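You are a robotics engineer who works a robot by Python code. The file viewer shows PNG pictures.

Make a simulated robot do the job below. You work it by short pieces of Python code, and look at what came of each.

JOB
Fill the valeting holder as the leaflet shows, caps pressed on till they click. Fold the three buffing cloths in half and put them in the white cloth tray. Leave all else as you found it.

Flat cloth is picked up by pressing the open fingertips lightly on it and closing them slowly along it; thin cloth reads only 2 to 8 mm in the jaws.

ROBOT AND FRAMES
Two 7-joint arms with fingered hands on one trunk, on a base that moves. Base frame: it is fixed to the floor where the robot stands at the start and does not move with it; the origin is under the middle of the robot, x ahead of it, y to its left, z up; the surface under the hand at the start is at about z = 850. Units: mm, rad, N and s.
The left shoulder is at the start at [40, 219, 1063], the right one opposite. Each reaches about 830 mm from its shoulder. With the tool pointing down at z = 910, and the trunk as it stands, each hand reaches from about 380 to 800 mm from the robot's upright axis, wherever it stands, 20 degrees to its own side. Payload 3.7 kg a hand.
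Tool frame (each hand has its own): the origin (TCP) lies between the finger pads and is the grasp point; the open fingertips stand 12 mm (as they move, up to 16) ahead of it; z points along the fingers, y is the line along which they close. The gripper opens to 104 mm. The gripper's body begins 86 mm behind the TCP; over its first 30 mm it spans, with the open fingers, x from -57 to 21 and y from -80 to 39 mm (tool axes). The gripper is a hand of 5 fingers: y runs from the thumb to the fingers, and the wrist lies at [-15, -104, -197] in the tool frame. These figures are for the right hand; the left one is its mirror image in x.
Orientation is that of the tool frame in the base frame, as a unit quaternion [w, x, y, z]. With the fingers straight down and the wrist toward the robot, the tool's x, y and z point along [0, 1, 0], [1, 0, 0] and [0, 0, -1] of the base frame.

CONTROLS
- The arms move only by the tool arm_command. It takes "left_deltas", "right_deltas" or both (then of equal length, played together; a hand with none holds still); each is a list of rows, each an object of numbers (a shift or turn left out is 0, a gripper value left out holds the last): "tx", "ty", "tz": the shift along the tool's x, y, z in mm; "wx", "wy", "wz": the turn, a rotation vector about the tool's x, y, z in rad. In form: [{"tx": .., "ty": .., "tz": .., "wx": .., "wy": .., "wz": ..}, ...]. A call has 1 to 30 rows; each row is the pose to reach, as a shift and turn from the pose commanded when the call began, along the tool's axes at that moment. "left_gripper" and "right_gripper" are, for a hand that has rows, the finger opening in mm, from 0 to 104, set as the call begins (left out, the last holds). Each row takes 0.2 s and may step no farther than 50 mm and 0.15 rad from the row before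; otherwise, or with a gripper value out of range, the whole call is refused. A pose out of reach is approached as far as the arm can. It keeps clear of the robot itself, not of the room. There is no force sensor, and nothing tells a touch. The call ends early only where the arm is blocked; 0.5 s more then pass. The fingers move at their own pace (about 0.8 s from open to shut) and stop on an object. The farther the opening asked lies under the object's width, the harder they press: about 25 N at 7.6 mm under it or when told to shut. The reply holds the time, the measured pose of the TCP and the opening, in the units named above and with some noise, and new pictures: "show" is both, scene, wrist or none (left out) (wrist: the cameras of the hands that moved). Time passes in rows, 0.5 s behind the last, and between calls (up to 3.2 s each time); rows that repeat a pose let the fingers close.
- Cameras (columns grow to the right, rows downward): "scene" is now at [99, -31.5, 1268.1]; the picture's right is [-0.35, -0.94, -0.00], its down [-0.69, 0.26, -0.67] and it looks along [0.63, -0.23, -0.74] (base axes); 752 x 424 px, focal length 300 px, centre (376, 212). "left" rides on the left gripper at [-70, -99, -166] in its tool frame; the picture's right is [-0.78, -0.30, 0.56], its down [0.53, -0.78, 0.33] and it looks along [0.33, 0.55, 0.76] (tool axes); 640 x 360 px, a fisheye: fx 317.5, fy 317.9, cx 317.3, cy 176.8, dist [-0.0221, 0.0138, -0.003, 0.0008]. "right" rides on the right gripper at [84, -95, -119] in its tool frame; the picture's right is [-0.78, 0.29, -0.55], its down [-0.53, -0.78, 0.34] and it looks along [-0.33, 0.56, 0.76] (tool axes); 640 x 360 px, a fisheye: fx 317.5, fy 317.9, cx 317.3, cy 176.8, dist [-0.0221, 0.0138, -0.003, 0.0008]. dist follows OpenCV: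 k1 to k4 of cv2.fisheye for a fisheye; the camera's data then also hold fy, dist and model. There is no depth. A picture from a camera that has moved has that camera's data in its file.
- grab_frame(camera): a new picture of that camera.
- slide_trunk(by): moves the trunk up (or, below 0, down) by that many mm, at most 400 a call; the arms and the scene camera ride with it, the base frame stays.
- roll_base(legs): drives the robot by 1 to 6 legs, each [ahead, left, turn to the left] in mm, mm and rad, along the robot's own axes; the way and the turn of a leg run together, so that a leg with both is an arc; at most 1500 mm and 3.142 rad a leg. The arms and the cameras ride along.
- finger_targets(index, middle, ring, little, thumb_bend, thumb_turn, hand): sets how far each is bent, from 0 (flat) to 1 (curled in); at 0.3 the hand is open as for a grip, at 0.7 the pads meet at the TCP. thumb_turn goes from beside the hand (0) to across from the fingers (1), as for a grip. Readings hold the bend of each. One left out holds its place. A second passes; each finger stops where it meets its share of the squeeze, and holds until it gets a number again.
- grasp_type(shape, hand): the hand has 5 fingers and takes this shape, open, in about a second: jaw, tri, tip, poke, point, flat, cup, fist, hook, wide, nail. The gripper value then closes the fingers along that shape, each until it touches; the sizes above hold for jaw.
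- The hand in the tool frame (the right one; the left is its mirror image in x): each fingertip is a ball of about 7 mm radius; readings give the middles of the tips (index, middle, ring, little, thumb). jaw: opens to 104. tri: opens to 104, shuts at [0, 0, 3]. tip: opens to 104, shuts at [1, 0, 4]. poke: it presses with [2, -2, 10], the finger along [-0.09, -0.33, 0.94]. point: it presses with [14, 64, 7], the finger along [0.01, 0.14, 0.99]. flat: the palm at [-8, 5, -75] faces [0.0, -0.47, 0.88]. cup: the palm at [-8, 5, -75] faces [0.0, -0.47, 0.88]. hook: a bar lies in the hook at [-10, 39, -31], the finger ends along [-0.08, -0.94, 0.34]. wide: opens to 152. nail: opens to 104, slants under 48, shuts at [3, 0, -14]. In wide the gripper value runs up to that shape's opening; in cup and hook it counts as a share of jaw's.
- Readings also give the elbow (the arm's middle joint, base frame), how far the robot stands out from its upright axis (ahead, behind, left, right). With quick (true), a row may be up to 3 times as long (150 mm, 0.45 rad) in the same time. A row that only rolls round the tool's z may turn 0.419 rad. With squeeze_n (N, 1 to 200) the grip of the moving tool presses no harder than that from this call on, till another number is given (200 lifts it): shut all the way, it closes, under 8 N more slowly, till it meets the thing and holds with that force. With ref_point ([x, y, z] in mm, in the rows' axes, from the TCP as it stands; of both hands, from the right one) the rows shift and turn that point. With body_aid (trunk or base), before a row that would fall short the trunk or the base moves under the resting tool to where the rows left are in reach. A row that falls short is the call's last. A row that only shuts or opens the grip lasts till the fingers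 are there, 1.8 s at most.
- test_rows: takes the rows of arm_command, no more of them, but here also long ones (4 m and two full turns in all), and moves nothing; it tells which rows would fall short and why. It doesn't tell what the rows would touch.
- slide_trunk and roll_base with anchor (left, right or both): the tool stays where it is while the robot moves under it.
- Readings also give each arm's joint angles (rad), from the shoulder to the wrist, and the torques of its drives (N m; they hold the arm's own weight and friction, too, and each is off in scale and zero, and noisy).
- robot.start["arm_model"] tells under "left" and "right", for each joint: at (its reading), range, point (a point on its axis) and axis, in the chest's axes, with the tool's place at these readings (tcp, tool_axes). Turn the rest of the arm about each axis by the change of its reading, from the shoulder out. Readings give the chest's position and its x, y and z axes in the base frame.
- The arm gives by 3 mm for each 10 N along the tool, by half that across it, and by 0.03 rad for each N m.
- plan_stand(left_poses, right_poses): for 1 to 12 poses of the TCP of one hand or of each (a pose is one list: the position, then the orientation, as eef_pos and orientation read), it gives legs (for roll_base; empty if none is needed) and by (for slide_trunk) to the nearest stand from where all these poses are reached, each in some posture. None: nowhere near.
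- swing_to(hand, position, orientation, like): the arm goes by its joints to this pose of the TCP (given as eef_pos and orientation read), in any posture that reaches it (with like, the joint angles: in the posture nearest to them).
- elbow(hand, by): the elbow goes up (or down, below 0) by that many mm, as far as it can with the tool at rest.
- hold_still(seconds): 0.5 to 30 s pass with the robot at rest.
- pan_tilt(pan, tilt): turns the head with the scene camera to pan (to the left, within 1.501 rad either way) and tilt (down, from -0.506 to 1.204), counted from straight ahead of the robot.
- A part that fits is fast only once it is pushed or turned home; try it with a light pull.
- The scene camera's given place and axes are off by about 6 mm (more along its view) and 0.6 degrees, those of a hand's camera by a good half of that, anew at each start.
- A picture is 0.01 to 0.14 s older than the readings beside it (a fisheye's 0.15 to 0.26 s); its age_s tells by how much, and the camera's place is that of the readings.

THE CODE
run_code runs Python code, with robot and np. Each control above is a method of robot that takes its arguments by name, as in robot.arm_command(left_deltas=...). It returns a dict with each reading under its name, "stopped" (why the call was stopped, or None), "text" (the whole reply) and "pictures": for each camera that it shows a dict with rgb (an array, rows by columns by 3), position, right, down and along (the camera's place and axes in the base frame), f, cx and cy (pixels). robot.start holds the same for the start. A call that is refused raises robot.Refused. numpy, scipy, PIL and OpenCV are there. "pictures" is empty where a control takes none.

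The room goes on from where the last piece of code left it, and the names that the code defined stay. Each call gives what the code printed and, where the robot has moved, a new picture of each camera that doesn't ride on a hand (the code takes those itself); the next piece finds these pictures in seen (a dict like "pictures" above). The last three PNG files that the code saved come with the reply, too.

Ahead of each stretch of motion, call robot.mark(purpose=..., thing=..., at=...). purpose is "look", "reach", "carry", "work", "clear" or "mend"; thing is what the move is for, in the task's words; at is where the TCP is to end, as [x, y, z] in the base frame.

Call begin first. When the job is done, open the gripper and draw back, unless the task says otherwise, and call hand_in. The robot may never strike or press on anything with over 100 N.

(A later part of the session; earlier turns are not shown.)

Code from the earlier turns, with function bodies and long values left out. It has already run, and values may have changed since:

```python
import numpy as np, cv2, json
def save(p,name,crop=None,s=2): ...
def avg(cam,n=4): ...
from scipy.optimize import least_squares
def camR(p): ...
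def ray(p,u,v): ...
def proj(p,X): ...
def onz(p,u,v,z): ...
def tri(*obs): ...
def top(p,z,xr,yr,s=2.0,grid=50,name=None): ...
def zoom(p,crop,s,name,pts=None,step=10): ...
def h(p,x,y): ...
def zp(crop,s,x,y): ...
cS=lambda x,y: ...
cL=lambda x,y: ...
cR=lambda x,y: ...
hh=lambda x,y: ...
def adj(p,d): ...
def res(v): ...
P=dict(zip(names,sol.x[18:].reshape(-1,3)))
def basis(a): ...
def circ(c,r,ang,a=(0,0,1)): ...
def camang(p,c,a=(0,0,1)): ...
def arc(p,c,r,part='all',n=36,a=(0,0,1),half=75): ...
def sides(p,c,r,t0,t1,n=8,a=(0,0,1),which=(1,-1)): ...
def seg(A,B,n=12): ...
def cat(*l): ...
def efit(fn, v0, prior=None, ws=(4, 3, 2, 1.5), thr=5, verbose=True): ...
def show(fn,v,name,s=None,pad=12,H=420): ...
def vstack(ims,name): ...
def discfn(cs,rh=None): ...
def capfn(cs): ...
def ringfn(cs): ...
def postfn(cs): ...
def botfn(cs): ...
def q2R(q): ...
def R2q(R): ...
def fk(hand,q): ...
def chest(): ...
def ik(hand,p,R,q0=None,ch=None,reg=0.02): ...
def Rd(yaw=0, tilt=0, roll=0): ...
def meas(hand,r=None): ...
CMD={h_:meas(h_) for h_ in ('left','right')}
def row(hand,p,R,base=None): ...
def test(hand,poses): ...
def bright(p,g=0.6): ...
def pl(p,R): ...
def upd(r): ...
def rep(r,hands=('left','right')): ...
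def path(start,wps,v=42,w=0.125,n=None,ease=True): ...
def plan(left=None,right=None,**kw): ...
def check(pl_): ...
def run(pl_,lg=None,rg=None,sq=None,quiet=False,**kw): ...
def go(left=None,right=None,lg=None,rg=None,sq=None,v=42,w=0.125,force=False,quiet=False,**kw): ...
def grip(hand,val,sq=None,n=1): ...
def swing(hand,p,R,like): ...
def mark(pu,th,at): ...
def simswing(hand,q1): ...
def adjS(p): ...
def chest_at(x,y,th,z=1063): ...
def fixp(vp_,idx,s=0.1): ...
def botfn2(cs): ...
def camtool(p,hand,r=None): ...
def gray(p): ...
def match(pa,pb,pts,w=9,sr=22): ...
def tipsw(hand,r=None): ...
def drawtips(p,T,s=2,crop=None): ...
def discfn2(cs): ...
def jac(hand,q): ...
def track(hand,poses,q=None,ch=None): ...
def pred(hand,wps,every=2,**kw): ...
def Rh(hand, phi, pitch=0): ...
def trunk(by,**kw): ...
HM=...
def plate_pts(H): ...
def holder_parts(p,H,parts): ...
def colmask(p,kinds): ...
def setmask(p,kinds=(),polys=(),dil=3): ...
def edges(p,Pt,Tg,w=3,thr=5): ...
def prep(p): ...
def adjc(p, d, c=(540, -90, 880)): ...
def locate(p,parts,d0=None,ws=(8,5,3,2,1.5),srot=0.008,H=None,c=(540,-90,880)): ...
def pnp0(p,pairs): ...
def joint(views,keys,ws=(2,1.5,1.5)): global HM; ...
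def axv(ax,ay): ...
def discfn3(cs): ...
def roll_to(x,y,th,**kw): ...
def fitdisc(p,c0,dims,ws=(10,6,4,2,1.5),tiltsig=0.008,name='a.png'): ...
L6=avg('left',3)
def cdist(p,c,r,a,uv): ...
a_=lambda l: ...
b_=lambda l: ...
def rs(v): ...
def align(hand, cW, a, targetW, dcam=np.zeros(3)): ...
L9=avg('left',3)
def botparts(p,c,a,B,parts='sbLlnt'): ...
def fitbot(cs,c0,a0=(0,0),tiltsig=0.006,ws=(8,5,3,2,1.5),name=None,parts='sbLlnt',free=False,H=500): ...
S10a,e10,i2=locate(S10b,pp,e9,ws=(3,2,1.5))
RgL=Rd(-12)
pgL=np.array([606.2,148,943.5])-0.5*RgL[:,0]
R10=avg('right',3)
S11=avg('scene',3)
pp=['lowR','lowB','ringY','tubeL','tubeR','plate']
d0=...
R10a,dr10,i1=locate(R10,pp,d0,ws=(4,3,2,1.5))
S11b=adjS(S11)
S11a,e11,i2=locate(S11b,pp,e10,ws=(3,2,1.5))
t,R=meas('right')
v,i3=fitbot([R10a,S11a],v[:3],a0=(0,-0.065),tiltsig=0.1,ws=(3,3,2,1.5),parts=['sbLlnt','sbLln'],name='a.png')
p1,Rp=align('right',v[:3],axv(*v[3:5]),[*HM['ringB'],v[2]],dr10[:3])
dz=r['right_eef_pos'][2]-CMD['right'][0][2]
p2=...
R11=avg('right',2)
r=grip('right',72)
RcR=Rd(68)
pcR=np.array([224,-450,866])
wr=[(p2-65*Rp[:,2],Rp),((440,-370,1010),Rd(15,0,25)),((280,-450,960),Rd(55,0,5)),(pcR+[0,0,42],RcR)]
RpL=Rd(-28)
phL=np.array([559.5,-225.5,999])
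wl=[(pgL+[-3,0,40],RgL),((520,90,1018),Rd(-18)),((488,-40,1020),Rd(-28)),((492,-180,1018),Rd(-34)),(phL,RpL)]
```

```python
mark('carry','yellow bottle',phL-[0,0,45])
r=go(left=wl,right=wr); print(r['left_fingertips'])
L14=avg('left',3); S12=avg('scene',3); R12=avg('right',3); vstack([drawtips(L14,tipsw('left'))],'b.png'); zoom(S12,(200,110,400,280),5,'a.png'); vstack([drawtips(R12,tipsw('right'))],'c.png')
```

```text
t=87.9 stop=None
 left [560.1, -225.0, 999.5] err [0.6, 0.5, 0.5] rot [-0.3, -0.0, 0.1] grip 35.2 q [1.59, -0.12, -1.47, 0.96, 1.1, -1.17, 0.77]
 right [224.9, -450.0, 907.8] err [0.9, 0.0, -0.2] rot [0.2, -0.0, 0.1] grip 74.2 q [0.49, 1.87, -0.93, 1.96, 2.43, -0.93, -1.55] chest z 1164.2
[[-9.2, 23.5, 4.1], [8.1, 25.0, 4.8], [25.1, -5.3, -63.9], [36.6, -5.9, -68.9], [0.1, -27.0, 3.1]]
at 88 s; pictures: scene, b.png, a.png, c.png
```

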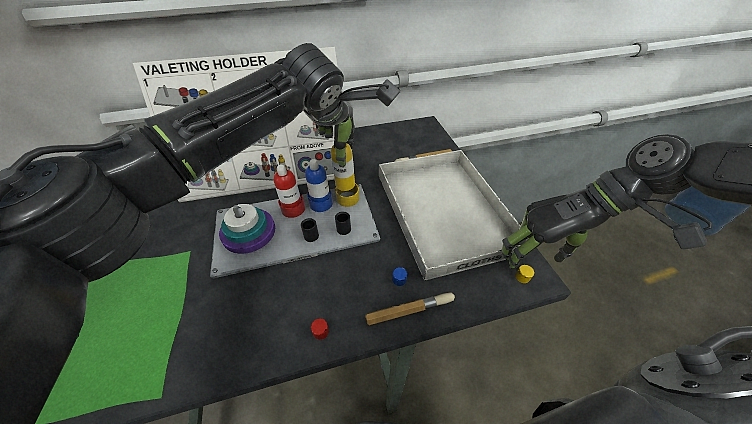

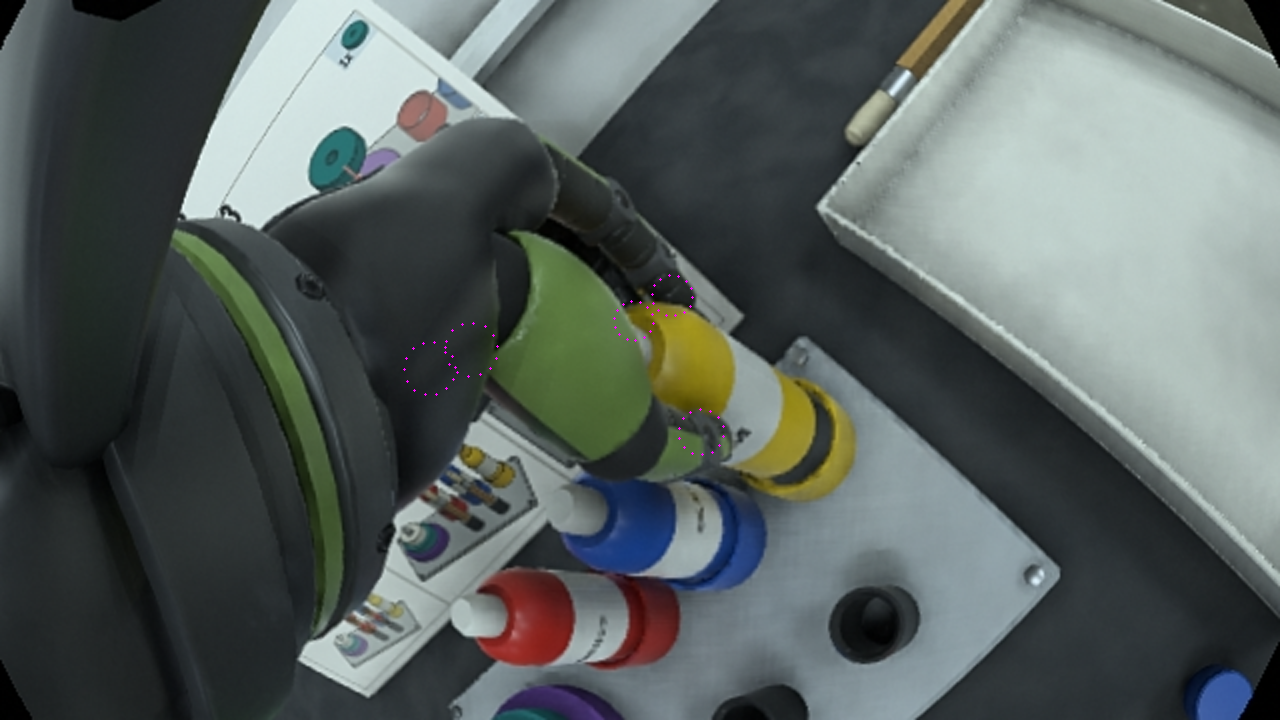

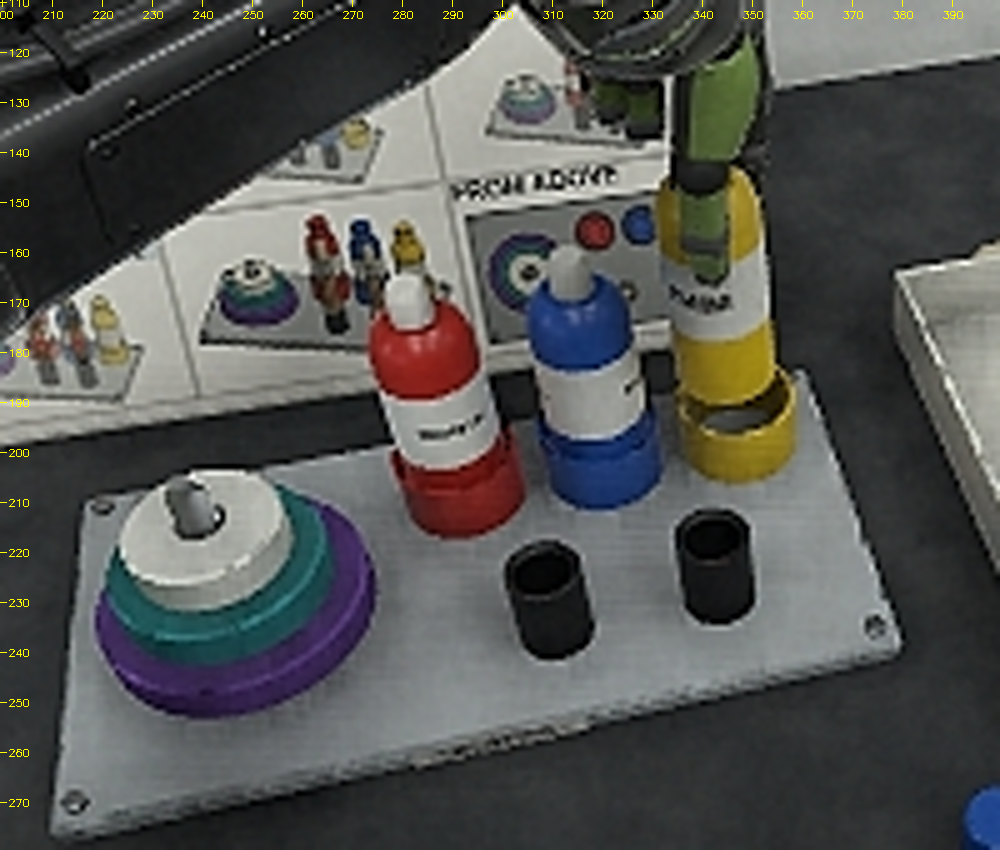

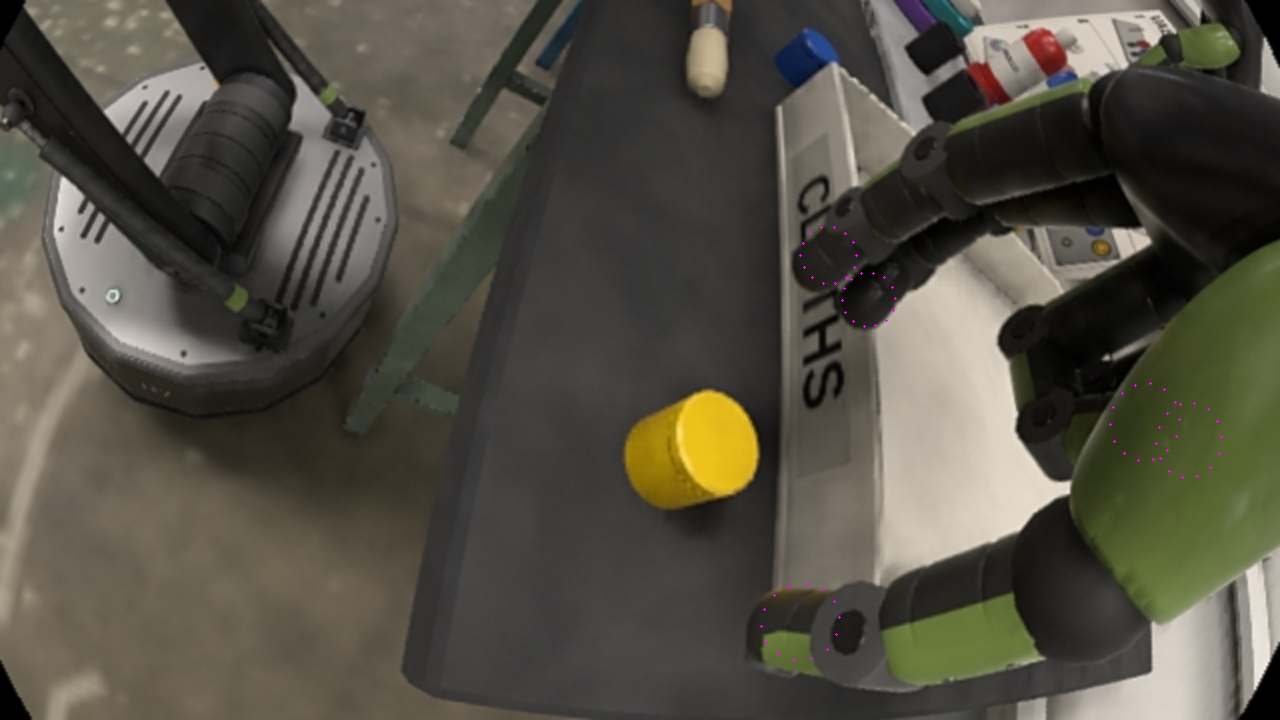

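```python
print(camtool(R12,'right')[0],camtool(L14,'left')[0])
pp=['lowR','lowB','lowY','tubeL','tubeR','plate']
setmask(L14,('thumb','teal','purple'),[np.array([(0,0),(480,110),(700,280),(800,385),(815,420),(780,470),(730,480),(735,540),(690,580),(630,570),(640,630),(600,665),(440,640),(300,640),(0,720)])/2],dil=2)
d0=pnp0(L14,[(P['scrFR'],hh(1034,574)),(P['scrBR'],hh(797,356)),(np.r_[HM['tubeR'],905.7],hh(867,626)),(P['scrBL'],hh(457,712))])
L14a,d14,i1=locate(L14,pp,d0,ws=(4,3,2,1.5))
S12b=adjS(S12); setmask(S12b,('thumb','teal','purple'),[[(275,170),(296,170),(300,200),(279,202)],[(306,165),(326,165),(328,195),(308,195)],[(333,160),(353,160),(354,188),(335,188)]],dil=1); S12a,e12,i2=locate(S12b,pp,e11,ws=(4,3,2,1.5))
setmask(L14a,('thumb',),[np.array([(640,380),(700,400),(735,430),(720,470),(600,500)])/2],dil=2); setmask(S12a,('thumb',),[[(335,140),(345,140),(345,166),(337,166)]],dil=1)
v,i3=fitbot([L14a,S12a],[558,-223,913],tiltsig=0.1,ws=(4,4,3,2,1.5),parts=['sbLl','sbLl']); print(HM['ringY'])
def capfn2(cs,parts='tbs'):
    def fn(v):
        x,y,zt,ax,ay,r,hgt=v; a=axv(ax,ay); c=np.array([x,y,zt]); o=[]
        for p in cs:
            l=[]
            if 't' in parts: l+=[arc(p,c,r-0.6,'far',n=24,half=70,a=a),arc(p,c,r-0.9,'near',n=24,half=70,a=a)]
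            if 'b' in parts: l+=[arc(p,c-hgt*a,r,'near',n=24,half=70,a=a)]
            if 's' in parts: l+=[sides(p,c,r,-hgt+2,-3,n=8,a=a)]
            o.append((p,*cat(*l)))
        return o
    return fn
CD=np.array([13.2,22.2])
def fitcap(cs,c0,a0=(0,0),tiltsig=0.006,ws=(8,5,3,2,1.5),parts='tbs',H=400,hs=0.5):
    f=capfn2(cs if isinstance(cs,list) else [cs],parts); v=efit(f,np.r_[c0,a0,CD],prior=lambda v:np.r_[v[3:5]/tiltsig,(v[5:]-CD)/[.02,hs]],ws=ws); print(v,'tilt',np.degrees(v[3:5]).round(1)); return v,show(f,v,None,H=H)
vc,i4=fitcap(R12,onz(R12,*hh(719,443),876),H=500)
vstack([np.hstack([i1,i2]),np.hstack([i3,i4])],'a.png')
print('tray front wall',onz(R12,*hh(776,500),vc[2]-vc[6]),onz(R12,*hh(778,110),vc[2]-vc[6]))
```

```text
[ 80.71 -74.16 -75.83] [ -62.33 -108.49 -163.43]
  n 122 / 208 inl 114 med px 0.21
  cam corr [ 1.6  1.4 -4.2] [ 0.77 -0.39 -0.15]
  n 192 / 208 inl 185 med px 0.18
  cam corr [-1.3  0.2  1.4] [0.24 0.06 0.01]
  n 111 / 136 inl 82 med px 0.50
[ 558.1  -222.35  911.93   -0.01    0.02] tilt [-0.6  1.1]
[ 557.69 -222.98]
  n 50 / 52 inl 50 med px 0.17
[ 220.2  -446.97  872.68   -0.07   -0.04   13.2    23.32] tilt [-4.1 -2.5]
tray front wall [ 262.91 -454.08  849.36] [ 298.36 -269.92  849.36]
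at 88 s; pictures: a.png
```

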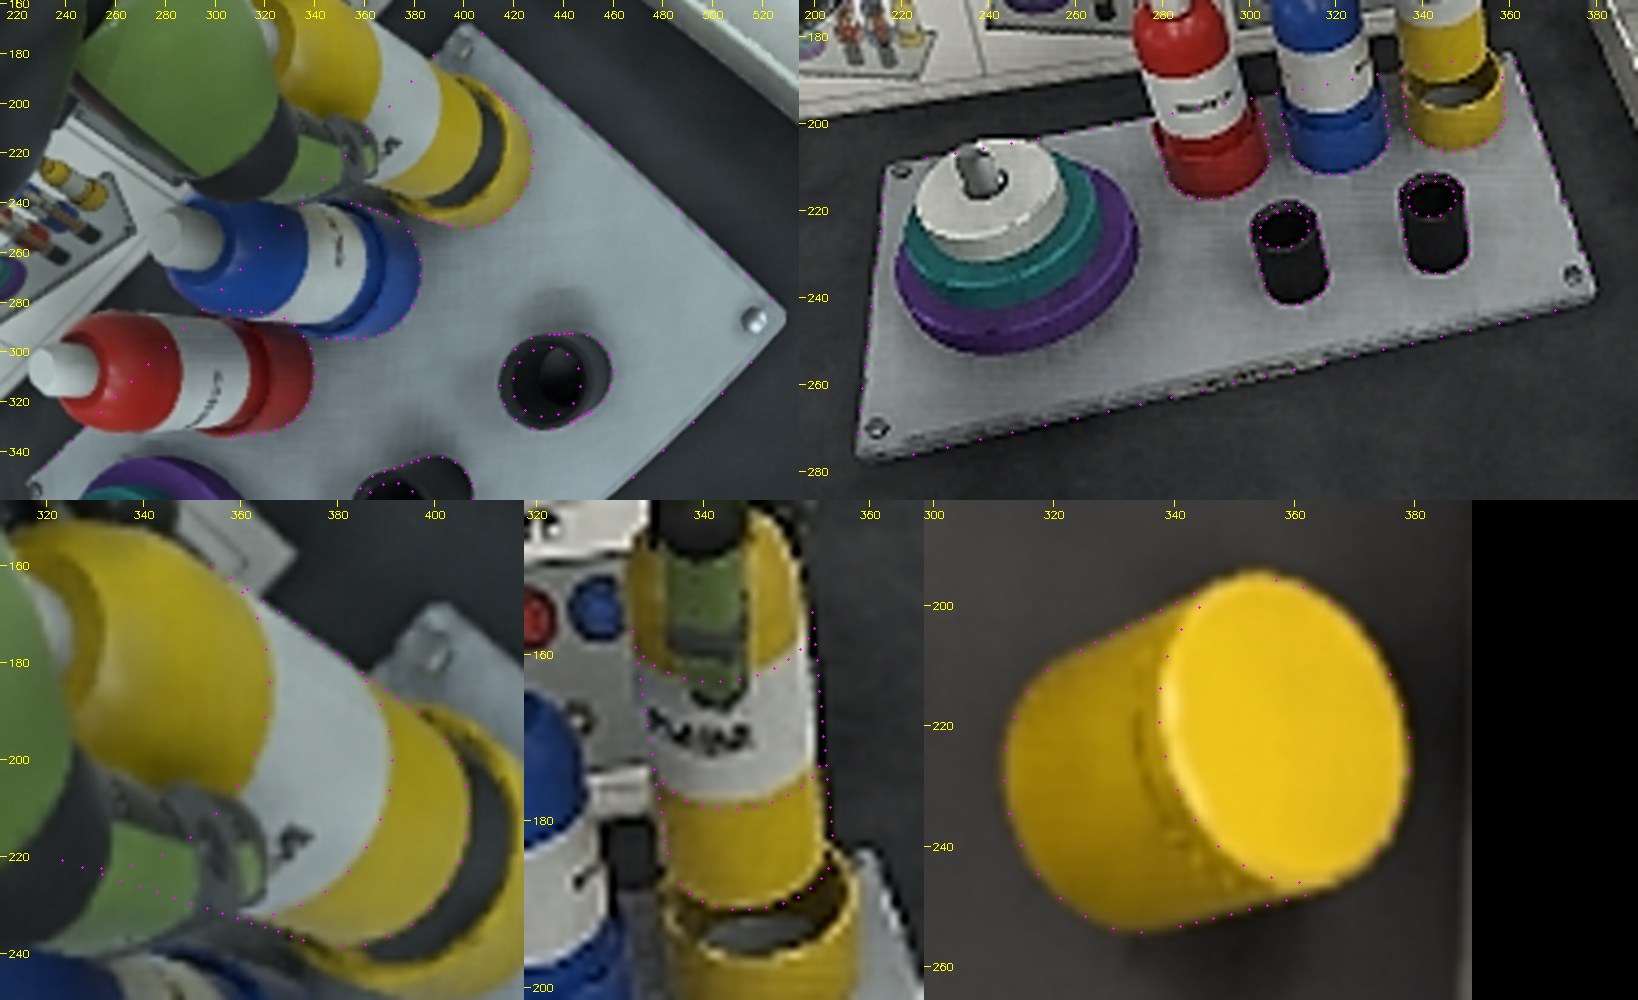

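```python
def efit(fn,v0,prior=None,ws=(4,3,2,1.5),thr=5,verbose=True):
    v=np.array(v0,float)
    for w in ws:
        E=[edges(p,Pt,Tg,w,thr) for p,Pt,Tg in fn(v)]; sg=max(0.4,w/5)
        def r(v):
            e_=np.concatenate([(((proj(p,Pt)-e)*nn).sum(1)*ok)/sg for (p,Pt,Tg),(e,nn,ok) in zip(fn(v),E)])
            e_=np.sign(e_)*np.sqrt(np.log1p(e_*e_))
            return np.r_[e_,np.asarray(prior(v),float)] if prior is not None else e_
        so=least_squares(r,v,x_scale='jac'); v=so.x
    ok=np.concatenate([e[2] for e in E]); rr=np.sqrt(np.expm1(so.fun[:len(ok)]**2))*sg
    if verbose: print('  n',ok.sum(),'/',len(ok),'inl',(rr[ok]<0.8).sum(),'med px %.2f'%np.median(rr[ok]))
    return v
L14a,d14,i1=locate(L14,pp,d14,ws=(2,1.5),srot=0.005)
setmask(L14a,('thumb',),[np.array([(640,380),(700,400),(735,430),(720,470),(600,500)])/2],dil=2)
va,ia=fitbot([L14a],[558,-222,913],tiltsig=0.05,ws=(3,2,1.5),parts='sbLl')
vb,ib=fitbot([S12a],[558,-221,914],tiltsig=0.03,ws=(3,2,1.5),parts='sbLl')
v,ic=fitbot([L14a,S12a],[557,-221,914],tiltsig=0.05,ws=(2,2,1.5),parts='sbLl')
t,R=meas('left'); print('rel',v[:3]-d14[:3]-t)
def capfn2(cs,parts='tbs'):
    def fn(v):
        x,y,zt,ax,ay,r,hgt=v[:7]; e1,e2,e3=v[7:10] if len(v)>7 else CE; a=axv(ax,ay); c=np.array([x,y,zt]); o=[]
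        for p in cs:
            l=[]
            if 't' in parts: l+=[arc(p,c,r-e1,'far',n=24,half=70,a=a),arc(p,c-e2*a,r,'near',n=24,half=70,a=a)]
            if 'b' in parts: l+=[arc(p,c-hgt*a,r-e3,'near',n=24,half=70,a=a)]
            if 's' in parts: l+=[sides(p,c,r,-hgt+2,-3,n=8,a=a)]
            o.append((p,*cat(*l)))
        return o
    return fn
f=capfn2([R12]); vc=efit(f,[221,-447,873,0,0,13.2,22.5,.4,.6,.3],prior=lambda v:np.r_[v[3:5]/0.004,(v[5:]-[13.2,22.5,.4,.6,.3])/[.02,1,.5,.5,.5]]); print(vc)
CE=vc[7:].copy(); CD=vc[5:7].copy()
vstack([np.hstack([ia,ib,ic,show(f,vc,None,H=500)])],'a.png')
```

```text
n 120 / 208 inl 112 med px 0.20
  cam corr [ 1.6  1.3 -4.3] [ 0.62 -0.38 -0.16]
  n 49 / 68 inl 46 med px 0.19
[ 559.91 -222.53  907.11    0.      0.02] tilt [0.2 1.2]
  n 63 / 68 inl 58 med px 0.20
[ 559.5  -220.72  911.81    0.      0.01] tilt [0.  0.5]
  n 110 / 136 inl 85 med px 0.46
[ 558.23 -222.28  911.9    -0.01    0.02] tilt [-0.6  1.2]
rel [ -3.5    1.39 -83.3 ]
  n 52 / 52 inl 50 med px 0.13
[ 221.49 -446.34  871.99    0.     -0.     13.2    22.82    0.35    0.74    0.11]
at 88 s; pictures: none, as the robot has not moved
```

```python
t,R=meas('right'); o_=R.T@(R12['position']-t)
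for uv in [(998,340),(1015,430),(1050,478)]:
    d=R.T@ray(R12,*hh(*uv)); print(o_+d*(-26-o_[0])/d[0])
p1,RpL=align('left',[558.3,-221.7,912],axv(0,0.014),[*HM['ringY'],912],d14[:3]); print(p1-CMD['left'][0])
r=go(left=[(p1+[0,0,-6],RpL),(p1+[0,0,-24],RpL)],v=8); print(r['left_fingertips'])
dz=r['left_eef_pos'][2]-CMD['left'][0][2]
if dz<2:
    p2=p1+[0,0,-43]; r=go(left=[(p2,RpL)],v=10); print(r['left_fingertips'])
L15=avg('left',2); save(L15,'b.png',crop=(200,100,500,360),s=3)
```

```text
[-26.    27.15 -24.12]
[-26.     1.2  -26.94]
[-26.   -12.44 -34.53]
[-0.61 -2.44 -0.04]
t=89.4 stop=None
 left [560.0, -227.8, 975.1] err [1.1, 0.1, 0.1] rot [-0.0, -0.2, 0.1] grip 35.3 q [1.55, -0.14, -1.49, 0.94, 1.06, -1.14, 0.78] chest z 1164.2
[[-9.2, 23.5, 4.1], [8.1, 25.0, 4.8], [24.4, -4.3, -63.1], [36.3, -7.4, -67.8], [0.1, -27.0, 3.1]]
t=90.3 stop=None
 left [558.8, -228.1, 956.1] err [-0.1, -0.2, 0.1] rot [-0.0, -0.2, 0.1] grip 35.3 q [1.52, -0.14, -1.51, 0.94, 1.03, -1.12, 0.79] chest z 1164.2
[[-9.2, 23.5, 4.1], [8.1, 25.0, 4.8], [24.4, -4.3, -63.1], [36.3, -7.4, -67.8], [0.1, -27.0, 3.1]]
at 90 s; pictures: scene, b.png
```

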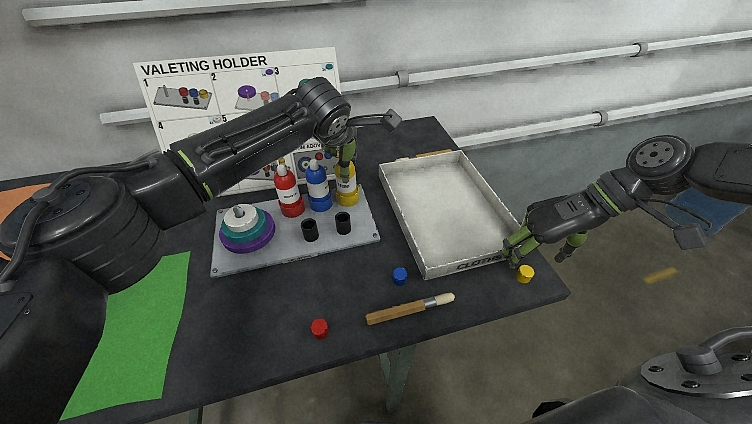

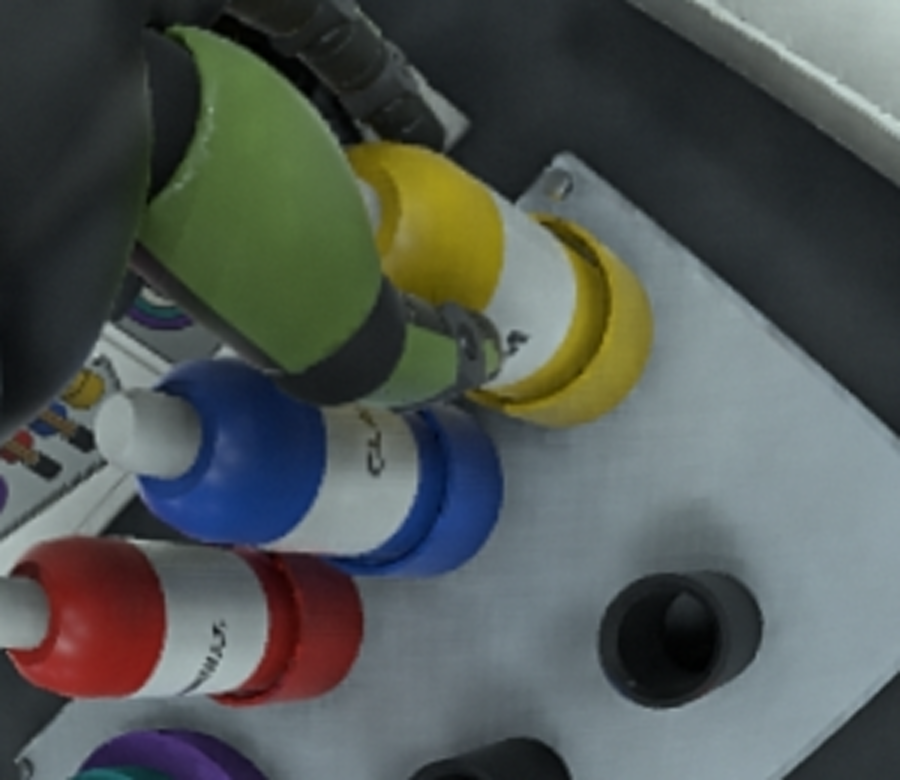

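```python
L9['mask']=None; L6['mask']=None
for p,uv in ((L6,(970,408)),(L9,(826,637))): fitcap(p,onz(p,*hh(*uv),882))
mark('clear','yellow bottle',p2+[0,0,60])
r=grip('left',66)
RcL=Rd(-45); pcL=np.array([292.3,-63,876])
pcR=np.array([221.3,-446.4,866.7])
wl=[(p2+[0,0,58],RpL),((470,-175,1020),Rd(-35)),((330,-85,965),Rd(-43)),(pcL+[0,0,38],RcL)]
o=pred('left',wl+[(pcL,RcL)],every=3)
mark('reach','yellow cap',pcR)
r=go(left=wl,right=[(pcR+[0,0,20],RcR),(pcR,RcR)],rg=46)
R13=avg('right',2); L16=avg('left',3); setmask(R13,()); vc,i1=fitcap(R13,[221.3,-446.4,872]); vl,i2=fitcap(L16,[292.3,-63,882]); vstack([np.hstack([i1,i2])],'a.png')
vstack([drawtips(R13,tipsw('right'))],'b.png'); print(r['right_fingertips'])
```

```text
n 52 / 52 inl 45 med px 0.13
[291.42 -64.05 883.25  -0.     0.    13.2   22.84] tilt [-0.1  0. ]
  n 52 / 52 inl 50 med px 0.14
[291.13 -65.21 884.13   0.     0.    13.2   22.88] tilt [0.  0.1]
t=91.7 stop=None
 left [559.4, -228.1, 955.8] err [0.5, -0.2, -0.2] rot [-0.1, -0.4, 0.1] grip 66.8 q [1.52, -0.14, -1.51, 0.94, 1.03, -1.12, 0.79] chest z 1164.2
   [ 559. -228.  986.] q [ 1.56 -0.16 -1.48  0.92  1.07 -1.16  0.76] elbow [ 343.   94. 1165.] wrist [ 474. -168. 1184.] e 0.0
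   [ 497. -191. 1020.] q [ 1.61  0.07 -1.45  1.39  1.09 -1.28  0.89] elbow [ 357.  162. 1179.] wrist [ 418. -122. 1217.] e 0.0
   [ 398. -128. 1004.] q [ 1.58  0.31 -1.46  1.94  1.05 -1.36  1.09] elbow [ 356.  239. 1169.] wrist [ 326.  -51. 1201.] e 0.0
   [314. -75. 951.] q [ 1.47  0.45 -1.55  2.33  0.88 -1.39  1.25] elbow [ 345.  285. 1137.] wrist [ 248.    8. 1148.] e 0.0
   [292. -63. 876.] q [ 1.31  0.49 -1.72  2.36  0.6  -1.34  1.29] elbow [ 332.  296. 1087.] wrist [ 229.   21. 1073.] e 0.0
t=95.1 stop=None
 left [293.2, -62.6, 913.8] err [0.9, 0.4, -0.2] rot [0.1, 0.0, 0.2] grip 66.8 q [1.44, 0.48, -1.67, 2.4, 0.76, -1.36, 1.32]
 right [221.8, -445.8, 866.7] err [0.5, 0.6, 0.0] rot [0.3, -0.1, 0.1] grip 46.6 q [0.46, 1.81, -1.0, 1.94, 2.4, -0.86, -1.59] chest z 1161.0
  n 52 / 52 inl 49 med px 0.20
[ 221.25 -447.21  871.01    0.     -0.01   13.2    22.93] tilt [ 0.2 -0.4]
  n 51 / 52 inl 49 med px 0.18
[290.89 -64.16 884.7   -0.    -0.    13.2   22.4 ] tilt [-0.1 -0. ]
[[8.2, 30.6, 3.6], [-8.4, 30.9, 3.8], [-25.4, -7.6, -55.8], [-35.9, -8.5, -62.6], [0.5, -31.2, 3.1]]
at 95 s; pictures: scene, a.png, b.png
```

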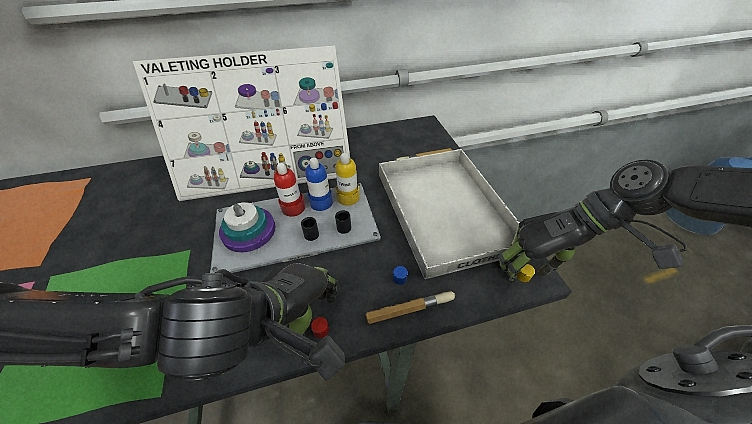

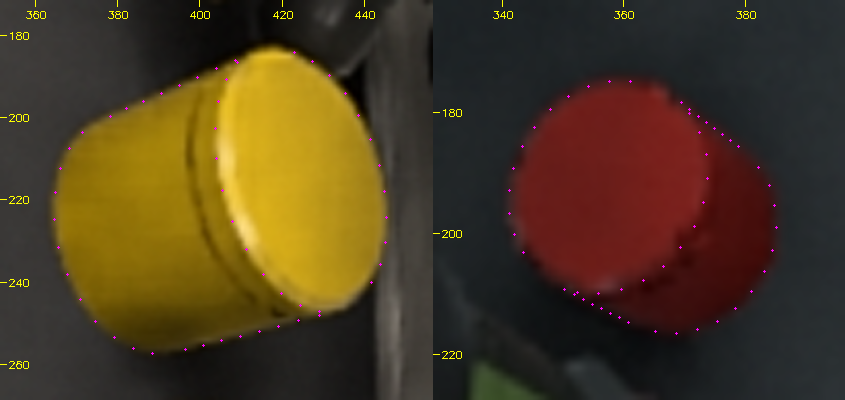

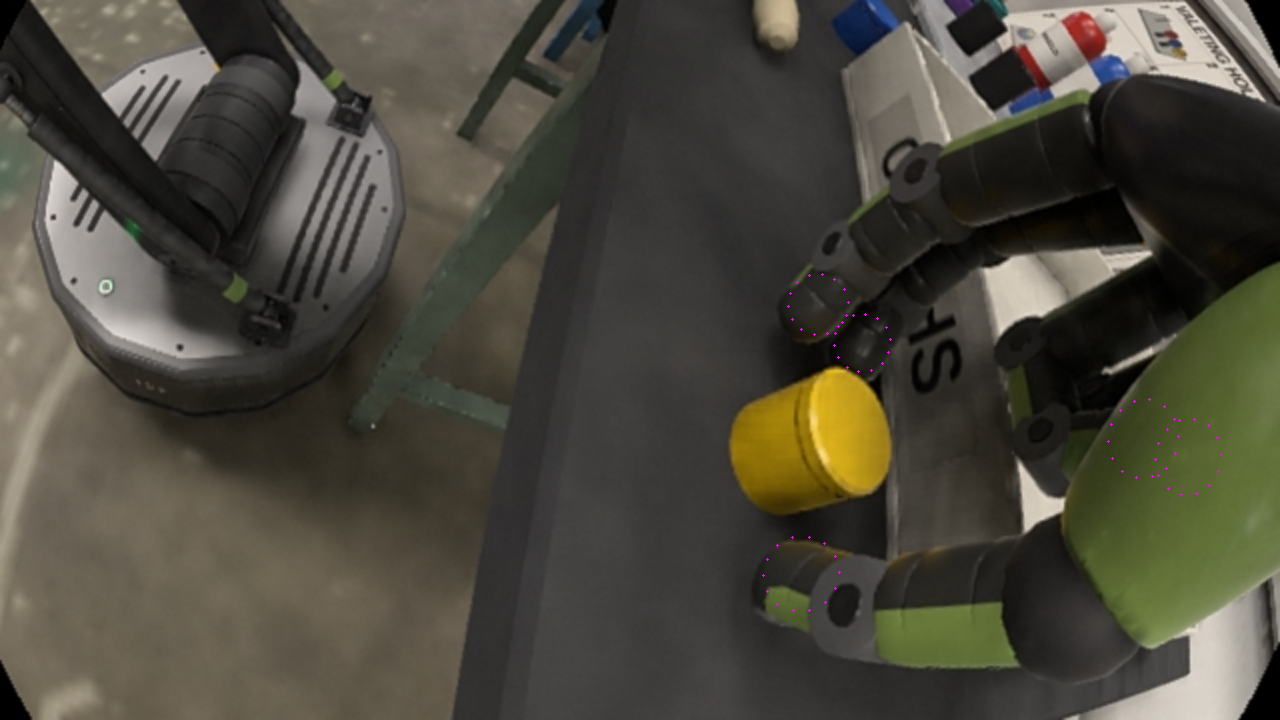

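```python
pcL=np.array([290.8,-64.4,878.4])
pl_=plan(left=[(pcL,RcL)],v=12); pl_['right']=[CMD['right']]*len(pl_['left'])
r=run(pl_,lg=44,rg=12,sq=22)
r=run({'left':[CMD['left']],'right':[CMD['right']]},lg=12); print(r['right_fingertips'],r['left_fingertips'])
R14=avg('right',2); L17=avg('left',2)
vstack([np.hstack([drawtips(R14,tipsw('right'),3,(320,100,540,340)),drawtips(L17,tipsw('left'),3,(240,70,460,310))])],'a.png')
# the nozzles' places, from the pictures so far
S13=avg('scene',4); S13b=adjS(S13); setmask(S13b,('thumb','teal','purple'),[[(275,170),(296,170),(300,200),(279,202)],[(306,165),(326,165),(328,195),(308,195)],[(335,160),(355,160),(356,190),(337,190)],[(200,262),(340,255),(340,300),(200,300)]],dil=1)
S13a,e13,i2=locate(S13b,pp,e12,ws=(3,2,1.5)); S13a['mask']=None; NZ={}; ims=[]
for k in 'RBY':
    v,im=fitbot([S13a],[*HM['ring'+k],868],ws=(3,2,1.5),parts='uLlnt',tiltsig=0.003,H=400); ims.append(im)
vstack([np.hstack(ims)],'b.png')
```

```text
t=96.4 stop=None
 left [292.0, -64.3, 877.9] err [1.2, 0.1, -0.5] rot [0.2, 0.2, 0.2] grip 44.1 q [1.36, 0.48, -1.75, 2.36, 0.62, -1.32, 1.33]
 right [221.8, -445.9, 866.6] err [0.5, 0.5, -0.1] rot [0.3, -0.1, 0.1] grip 21.1 q [0.46, 1.81, -1.0, 1.94, 2.39, -0.85, -1.59] chest z 1162.7
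t=97.7 stop=None
 left [292.0, -64.3, 878.0] err [1.2, 0.1, -0.4] rot [0.1, 0.0, 0.2] grip 20.8 q [1.36, 0.48, -1.75, 2.36, 0.62, -1.32, 1.33]
 right [221.9, -446.0, 866.7] err [0.6, 0.4, 0.0] rot [0.3, -0.1, 0.1] grip 20.8 q [0.46, 1.81, -1.0, 1.94, 2.4, -0.85, -1.59] chest z 1162.7
[[9.8, 14.2, 4.2], [-9.3, 17.3, 2.9], [-24.8, -5.5, -64.8], [-37.5, -4.9, -70.1], [-0.5, -18.2, 2.1]] [[-9.2, 16.0, 4.8], [9.1, 16.9, 2.8], [22.5, -7.5, -61.0], [36.3, -8.8, -67.3], [-0.3, -17.2, 2.3]]
  n 174 / 208 inl 168 med px 0.16
  cam corr [-1.1  0.2  1.1] [ 0.24 -0.06 -0.02]
  n 70 / 70 inl 67 med px 0.13
[582.32 -97.54 868.47  -0.    -0.  ] tilt [-0. -0.]
  n 69 / 70 inl 67 med px 0.14
[ 570.41 -161.24  868.57   -0.     -0.  ] tilt [-0. -0.]
  n 69 / 70 inl 65 med px 0.17
[ 556.86 -223.89  869.44   -0.     -0.  ] tilt [-0. -0.]
at 98 s; pictures: scene, a.png, b.png
```

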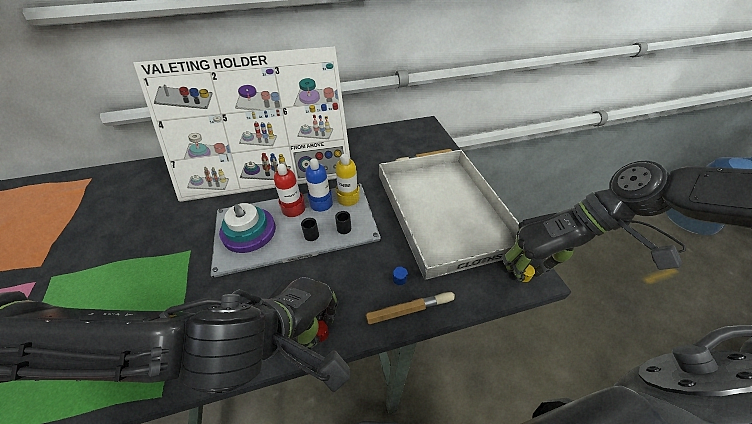

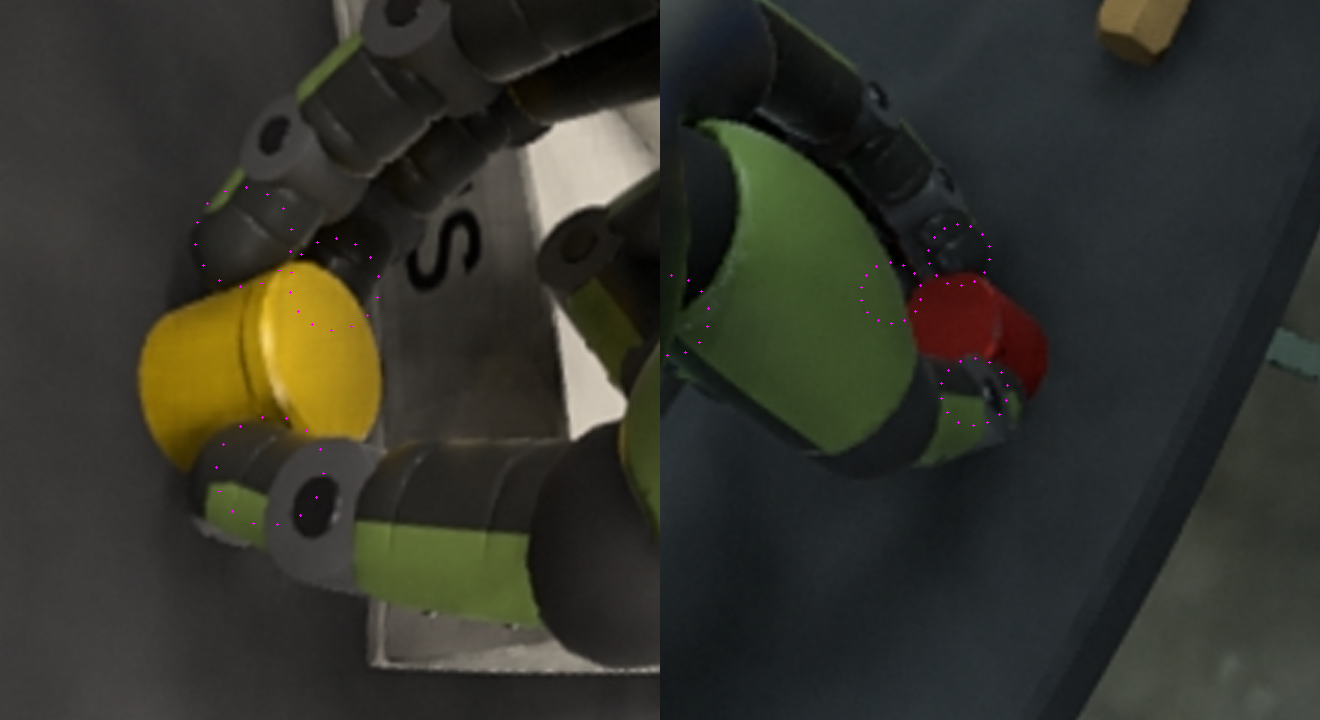

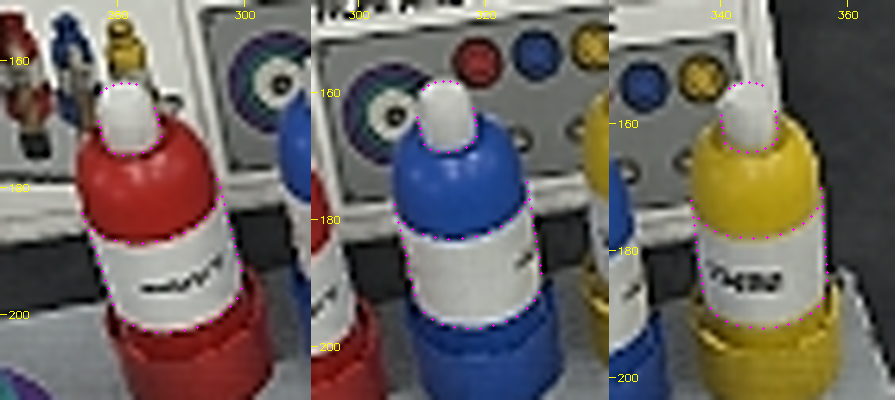

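```python
Rp=Rd(12); ph=np.array([558,-216.5,1012])
wr=[(pcR+[0,0,45],RcR),((330,-410,985),Rd(48)),((490,-270,1035),Rd(22)),(ph+[-4,-3,14],Rp),(ph,Rp)]
o=pred('right',wr,every=3)
mark('carry','yellow cap',ph-[0,0,24])
r=go(right=wr); print(r['right_fingertips'])
R15=avg('right',4); S14=avg('scene',4); vstack([drawtips(R15,tipsw('right'))],'b.png'); zoom(S14,(260,110,400,240),6,'a.png')
```

```text
[ 221. -446.  892.] q [ 0.48  1.85 -0.97  1.95  2.41 -0.9  -1.57] elbow [ -60. -546. 1233.] wrist [ 196. -549. 1089.] e 0.0
   [ 290. -425.  969.] q [ 0.38  1.8  -0.55  1.97  2.26 -0.93 -1.01] elbow [ -44. -550. 1228.] wrist [ 241. -519. 1166.] e 0.0
   [ 386. -371. 1009.] q [ 0.68  1.12 -0.29  1.92  1.53 -1.46 -0.23] elbow [  72. -533. 1065.] wrist [ 314. -448. 1207.] e 0.0
   [ 470. -288. 1034.] q [ 1.04  0.78 -0.57  1.82  1.16 -1.59  0.17] elbow [ 183. -476. 1058.] wrist [ 381. -346. 1231.] e 0.0
   [ 554. -220. 1026.] q [ 1.18  0.48 -0.75  1.55  0.86 -1.57  0.4 ] elbow [ 253. -402. 1068.] wrist [ 455. -256. 1223.] e 0.0
   [ 558. -217. 1012.] q [ 1.16  0.47 -0.76  1.54  0.84 -1.54  0.4 ] elbow [ 252. -399. 1062.] wrist [ 459. -253. 1209.] e 0.0
t=101.0 stop=None
 right [558.6, -216.0, 1012.5] err [0.6, 0.5, 0.5] rot [-0.2, -0.0, 0.1] grip 19.1 q [1.18, 0.49, -0.8, 1.55, 0.86, -1.53, 0.42] chest z 1163.5
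[[8.4, 13.7, 5.0], [-9.4, 18.0, 4.4], [-24.5, -3.8, -65.4], [-37.2, -6.5, -71.5], [0.1, -17.0, 2.6]]
at 101 s; pictures: scene, b.png, a.png
```

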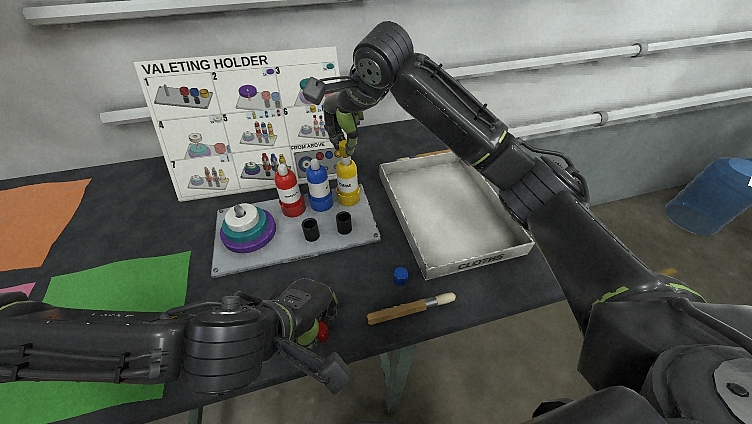

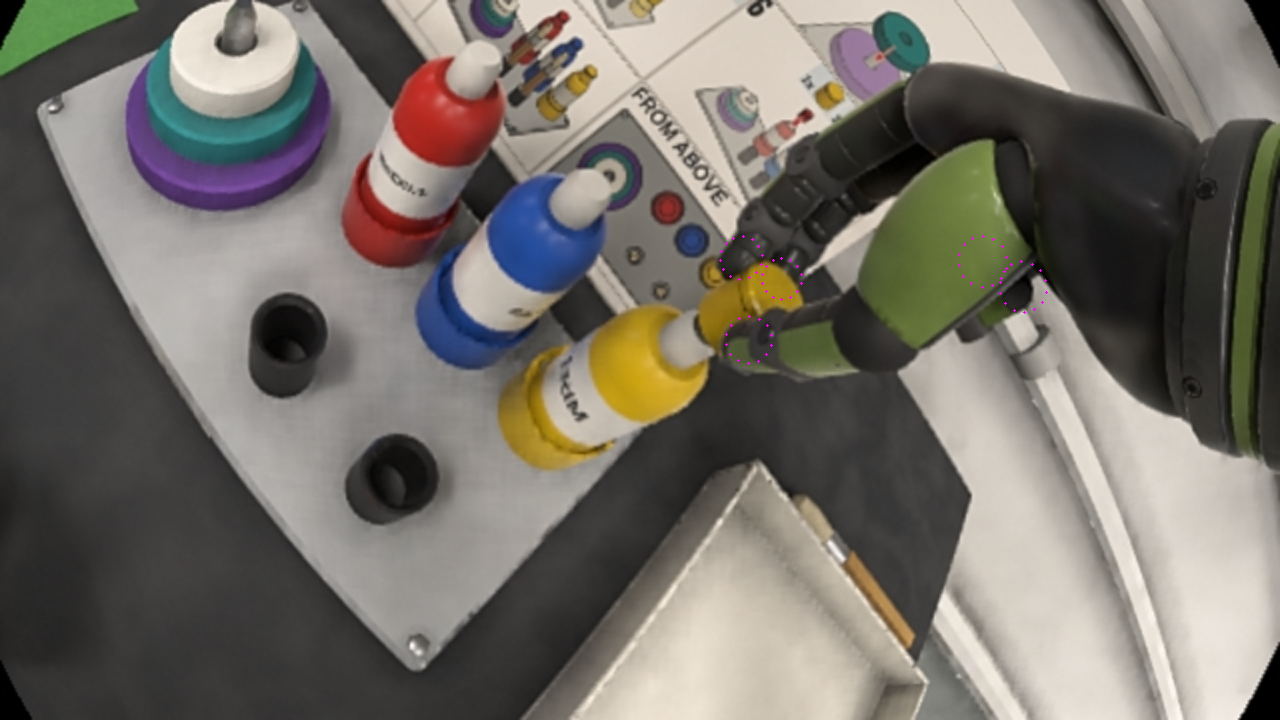

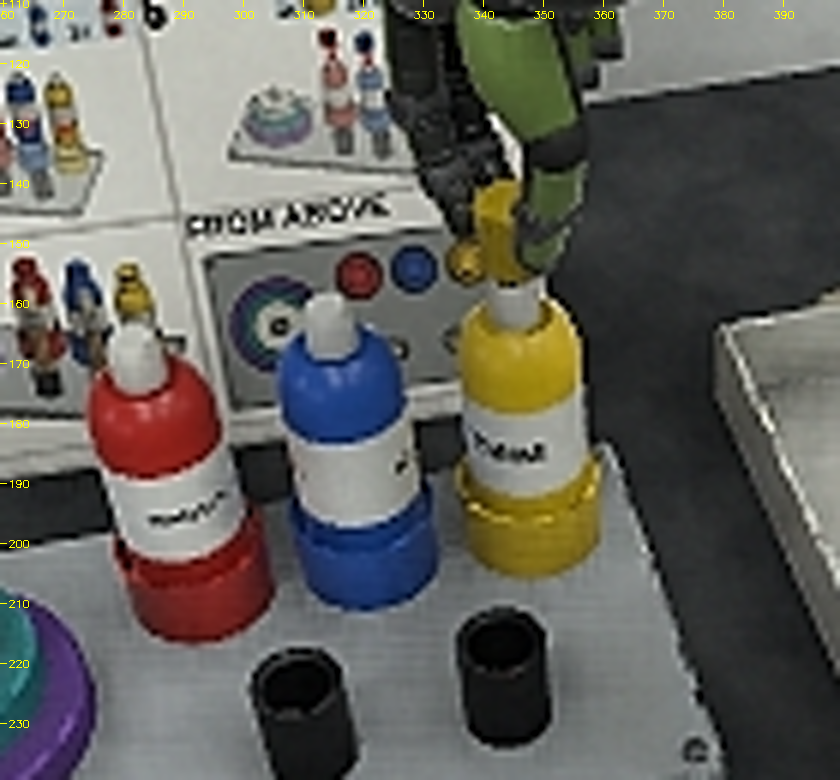

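```python
zoom(R15,(310,110,430,210),11,'b.png')
pp=['lowR','lowB','lowY','tubeL','tubeR','plate']
setmask(R15,('thumb','teal','purple'),[np.array([(370,190),(430,50),(520,60),(450,230)])/2,np.array([(445,290),(530,170),(620,180),(520,350)])/2,np.array([(535,380),(620,300),(1280,0),(1280,450),(700,400),(600,455)])/2],dil=2)
d0=pnp0(R15,[(P['scrBL'],hh(301,6)),(P['scrFL'],hh(56,105)),(P['scrFR'],hh(419,645)),(np.r_[HM['tubeL'],905.7],hh(290,330)),(np.r_[HM['tubeR'],905.7],hh(401,473))])
R15a,dr15,i1=locate(R15,pp,d0,ws=(4,3,2,1.5))
S14b=adjS(S14); S14b['mask']=None; setmask(S14b,('thumb','teal','purple'),[[(275,170),(296,170),(300,200),(279,202)],[(306,165),(326,165),(328,195),(308,195)],[(335,160),(355,160),(356,190),(337,190)],[(200,272),(340,265),(340,300),(200,300)]],dil=1)
S14a,e14,i2=locate(S14b,pp,e13,ws=(3,2,1.5))
R15a['mask']=None; S14a['mask']=None; BP={}; ims=[]
for k in 'RBY':
    v,im=fitbot([R15a,S14a],[*HM['ring'+k],868],ws=(3,2,1.5),parts='uLlnt' if k!='Y' else 'uLln',tiltsig=0.003,H=300); ims.append(im); BP[k]=v
vstack([np.hstack(ims)],'a.png')
```

```text
n 179 / 208 inl 165 med px 0.20
  cam corr [-2.  -7.2  7.4] [-0.1   0.4  -0.99]
  n 185 / 208 inl 181 med px 0.15
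  cam corr [-0.9  0.2  1. ] [ 0.26  0.02 -0.06]
  n 138 / 140 inl 135 med px 0.19
[580.7  -97.61 869.26  -0.    -0.  ] tilt [-0.  -0.1]
  n 138 / 140 inl 135 med px 0.18
[ 568.94 -161.13  869.96   -0.     -0.  ] tilt [-0.2 -0.2]
  n 127 / 128 inl 122 med px 0.19
[ 556.32 -223.42  869.92   -0.     -0.  ] tilt [-0.2 -0.2]
at 101 s; pictures: b.png, a.png
```

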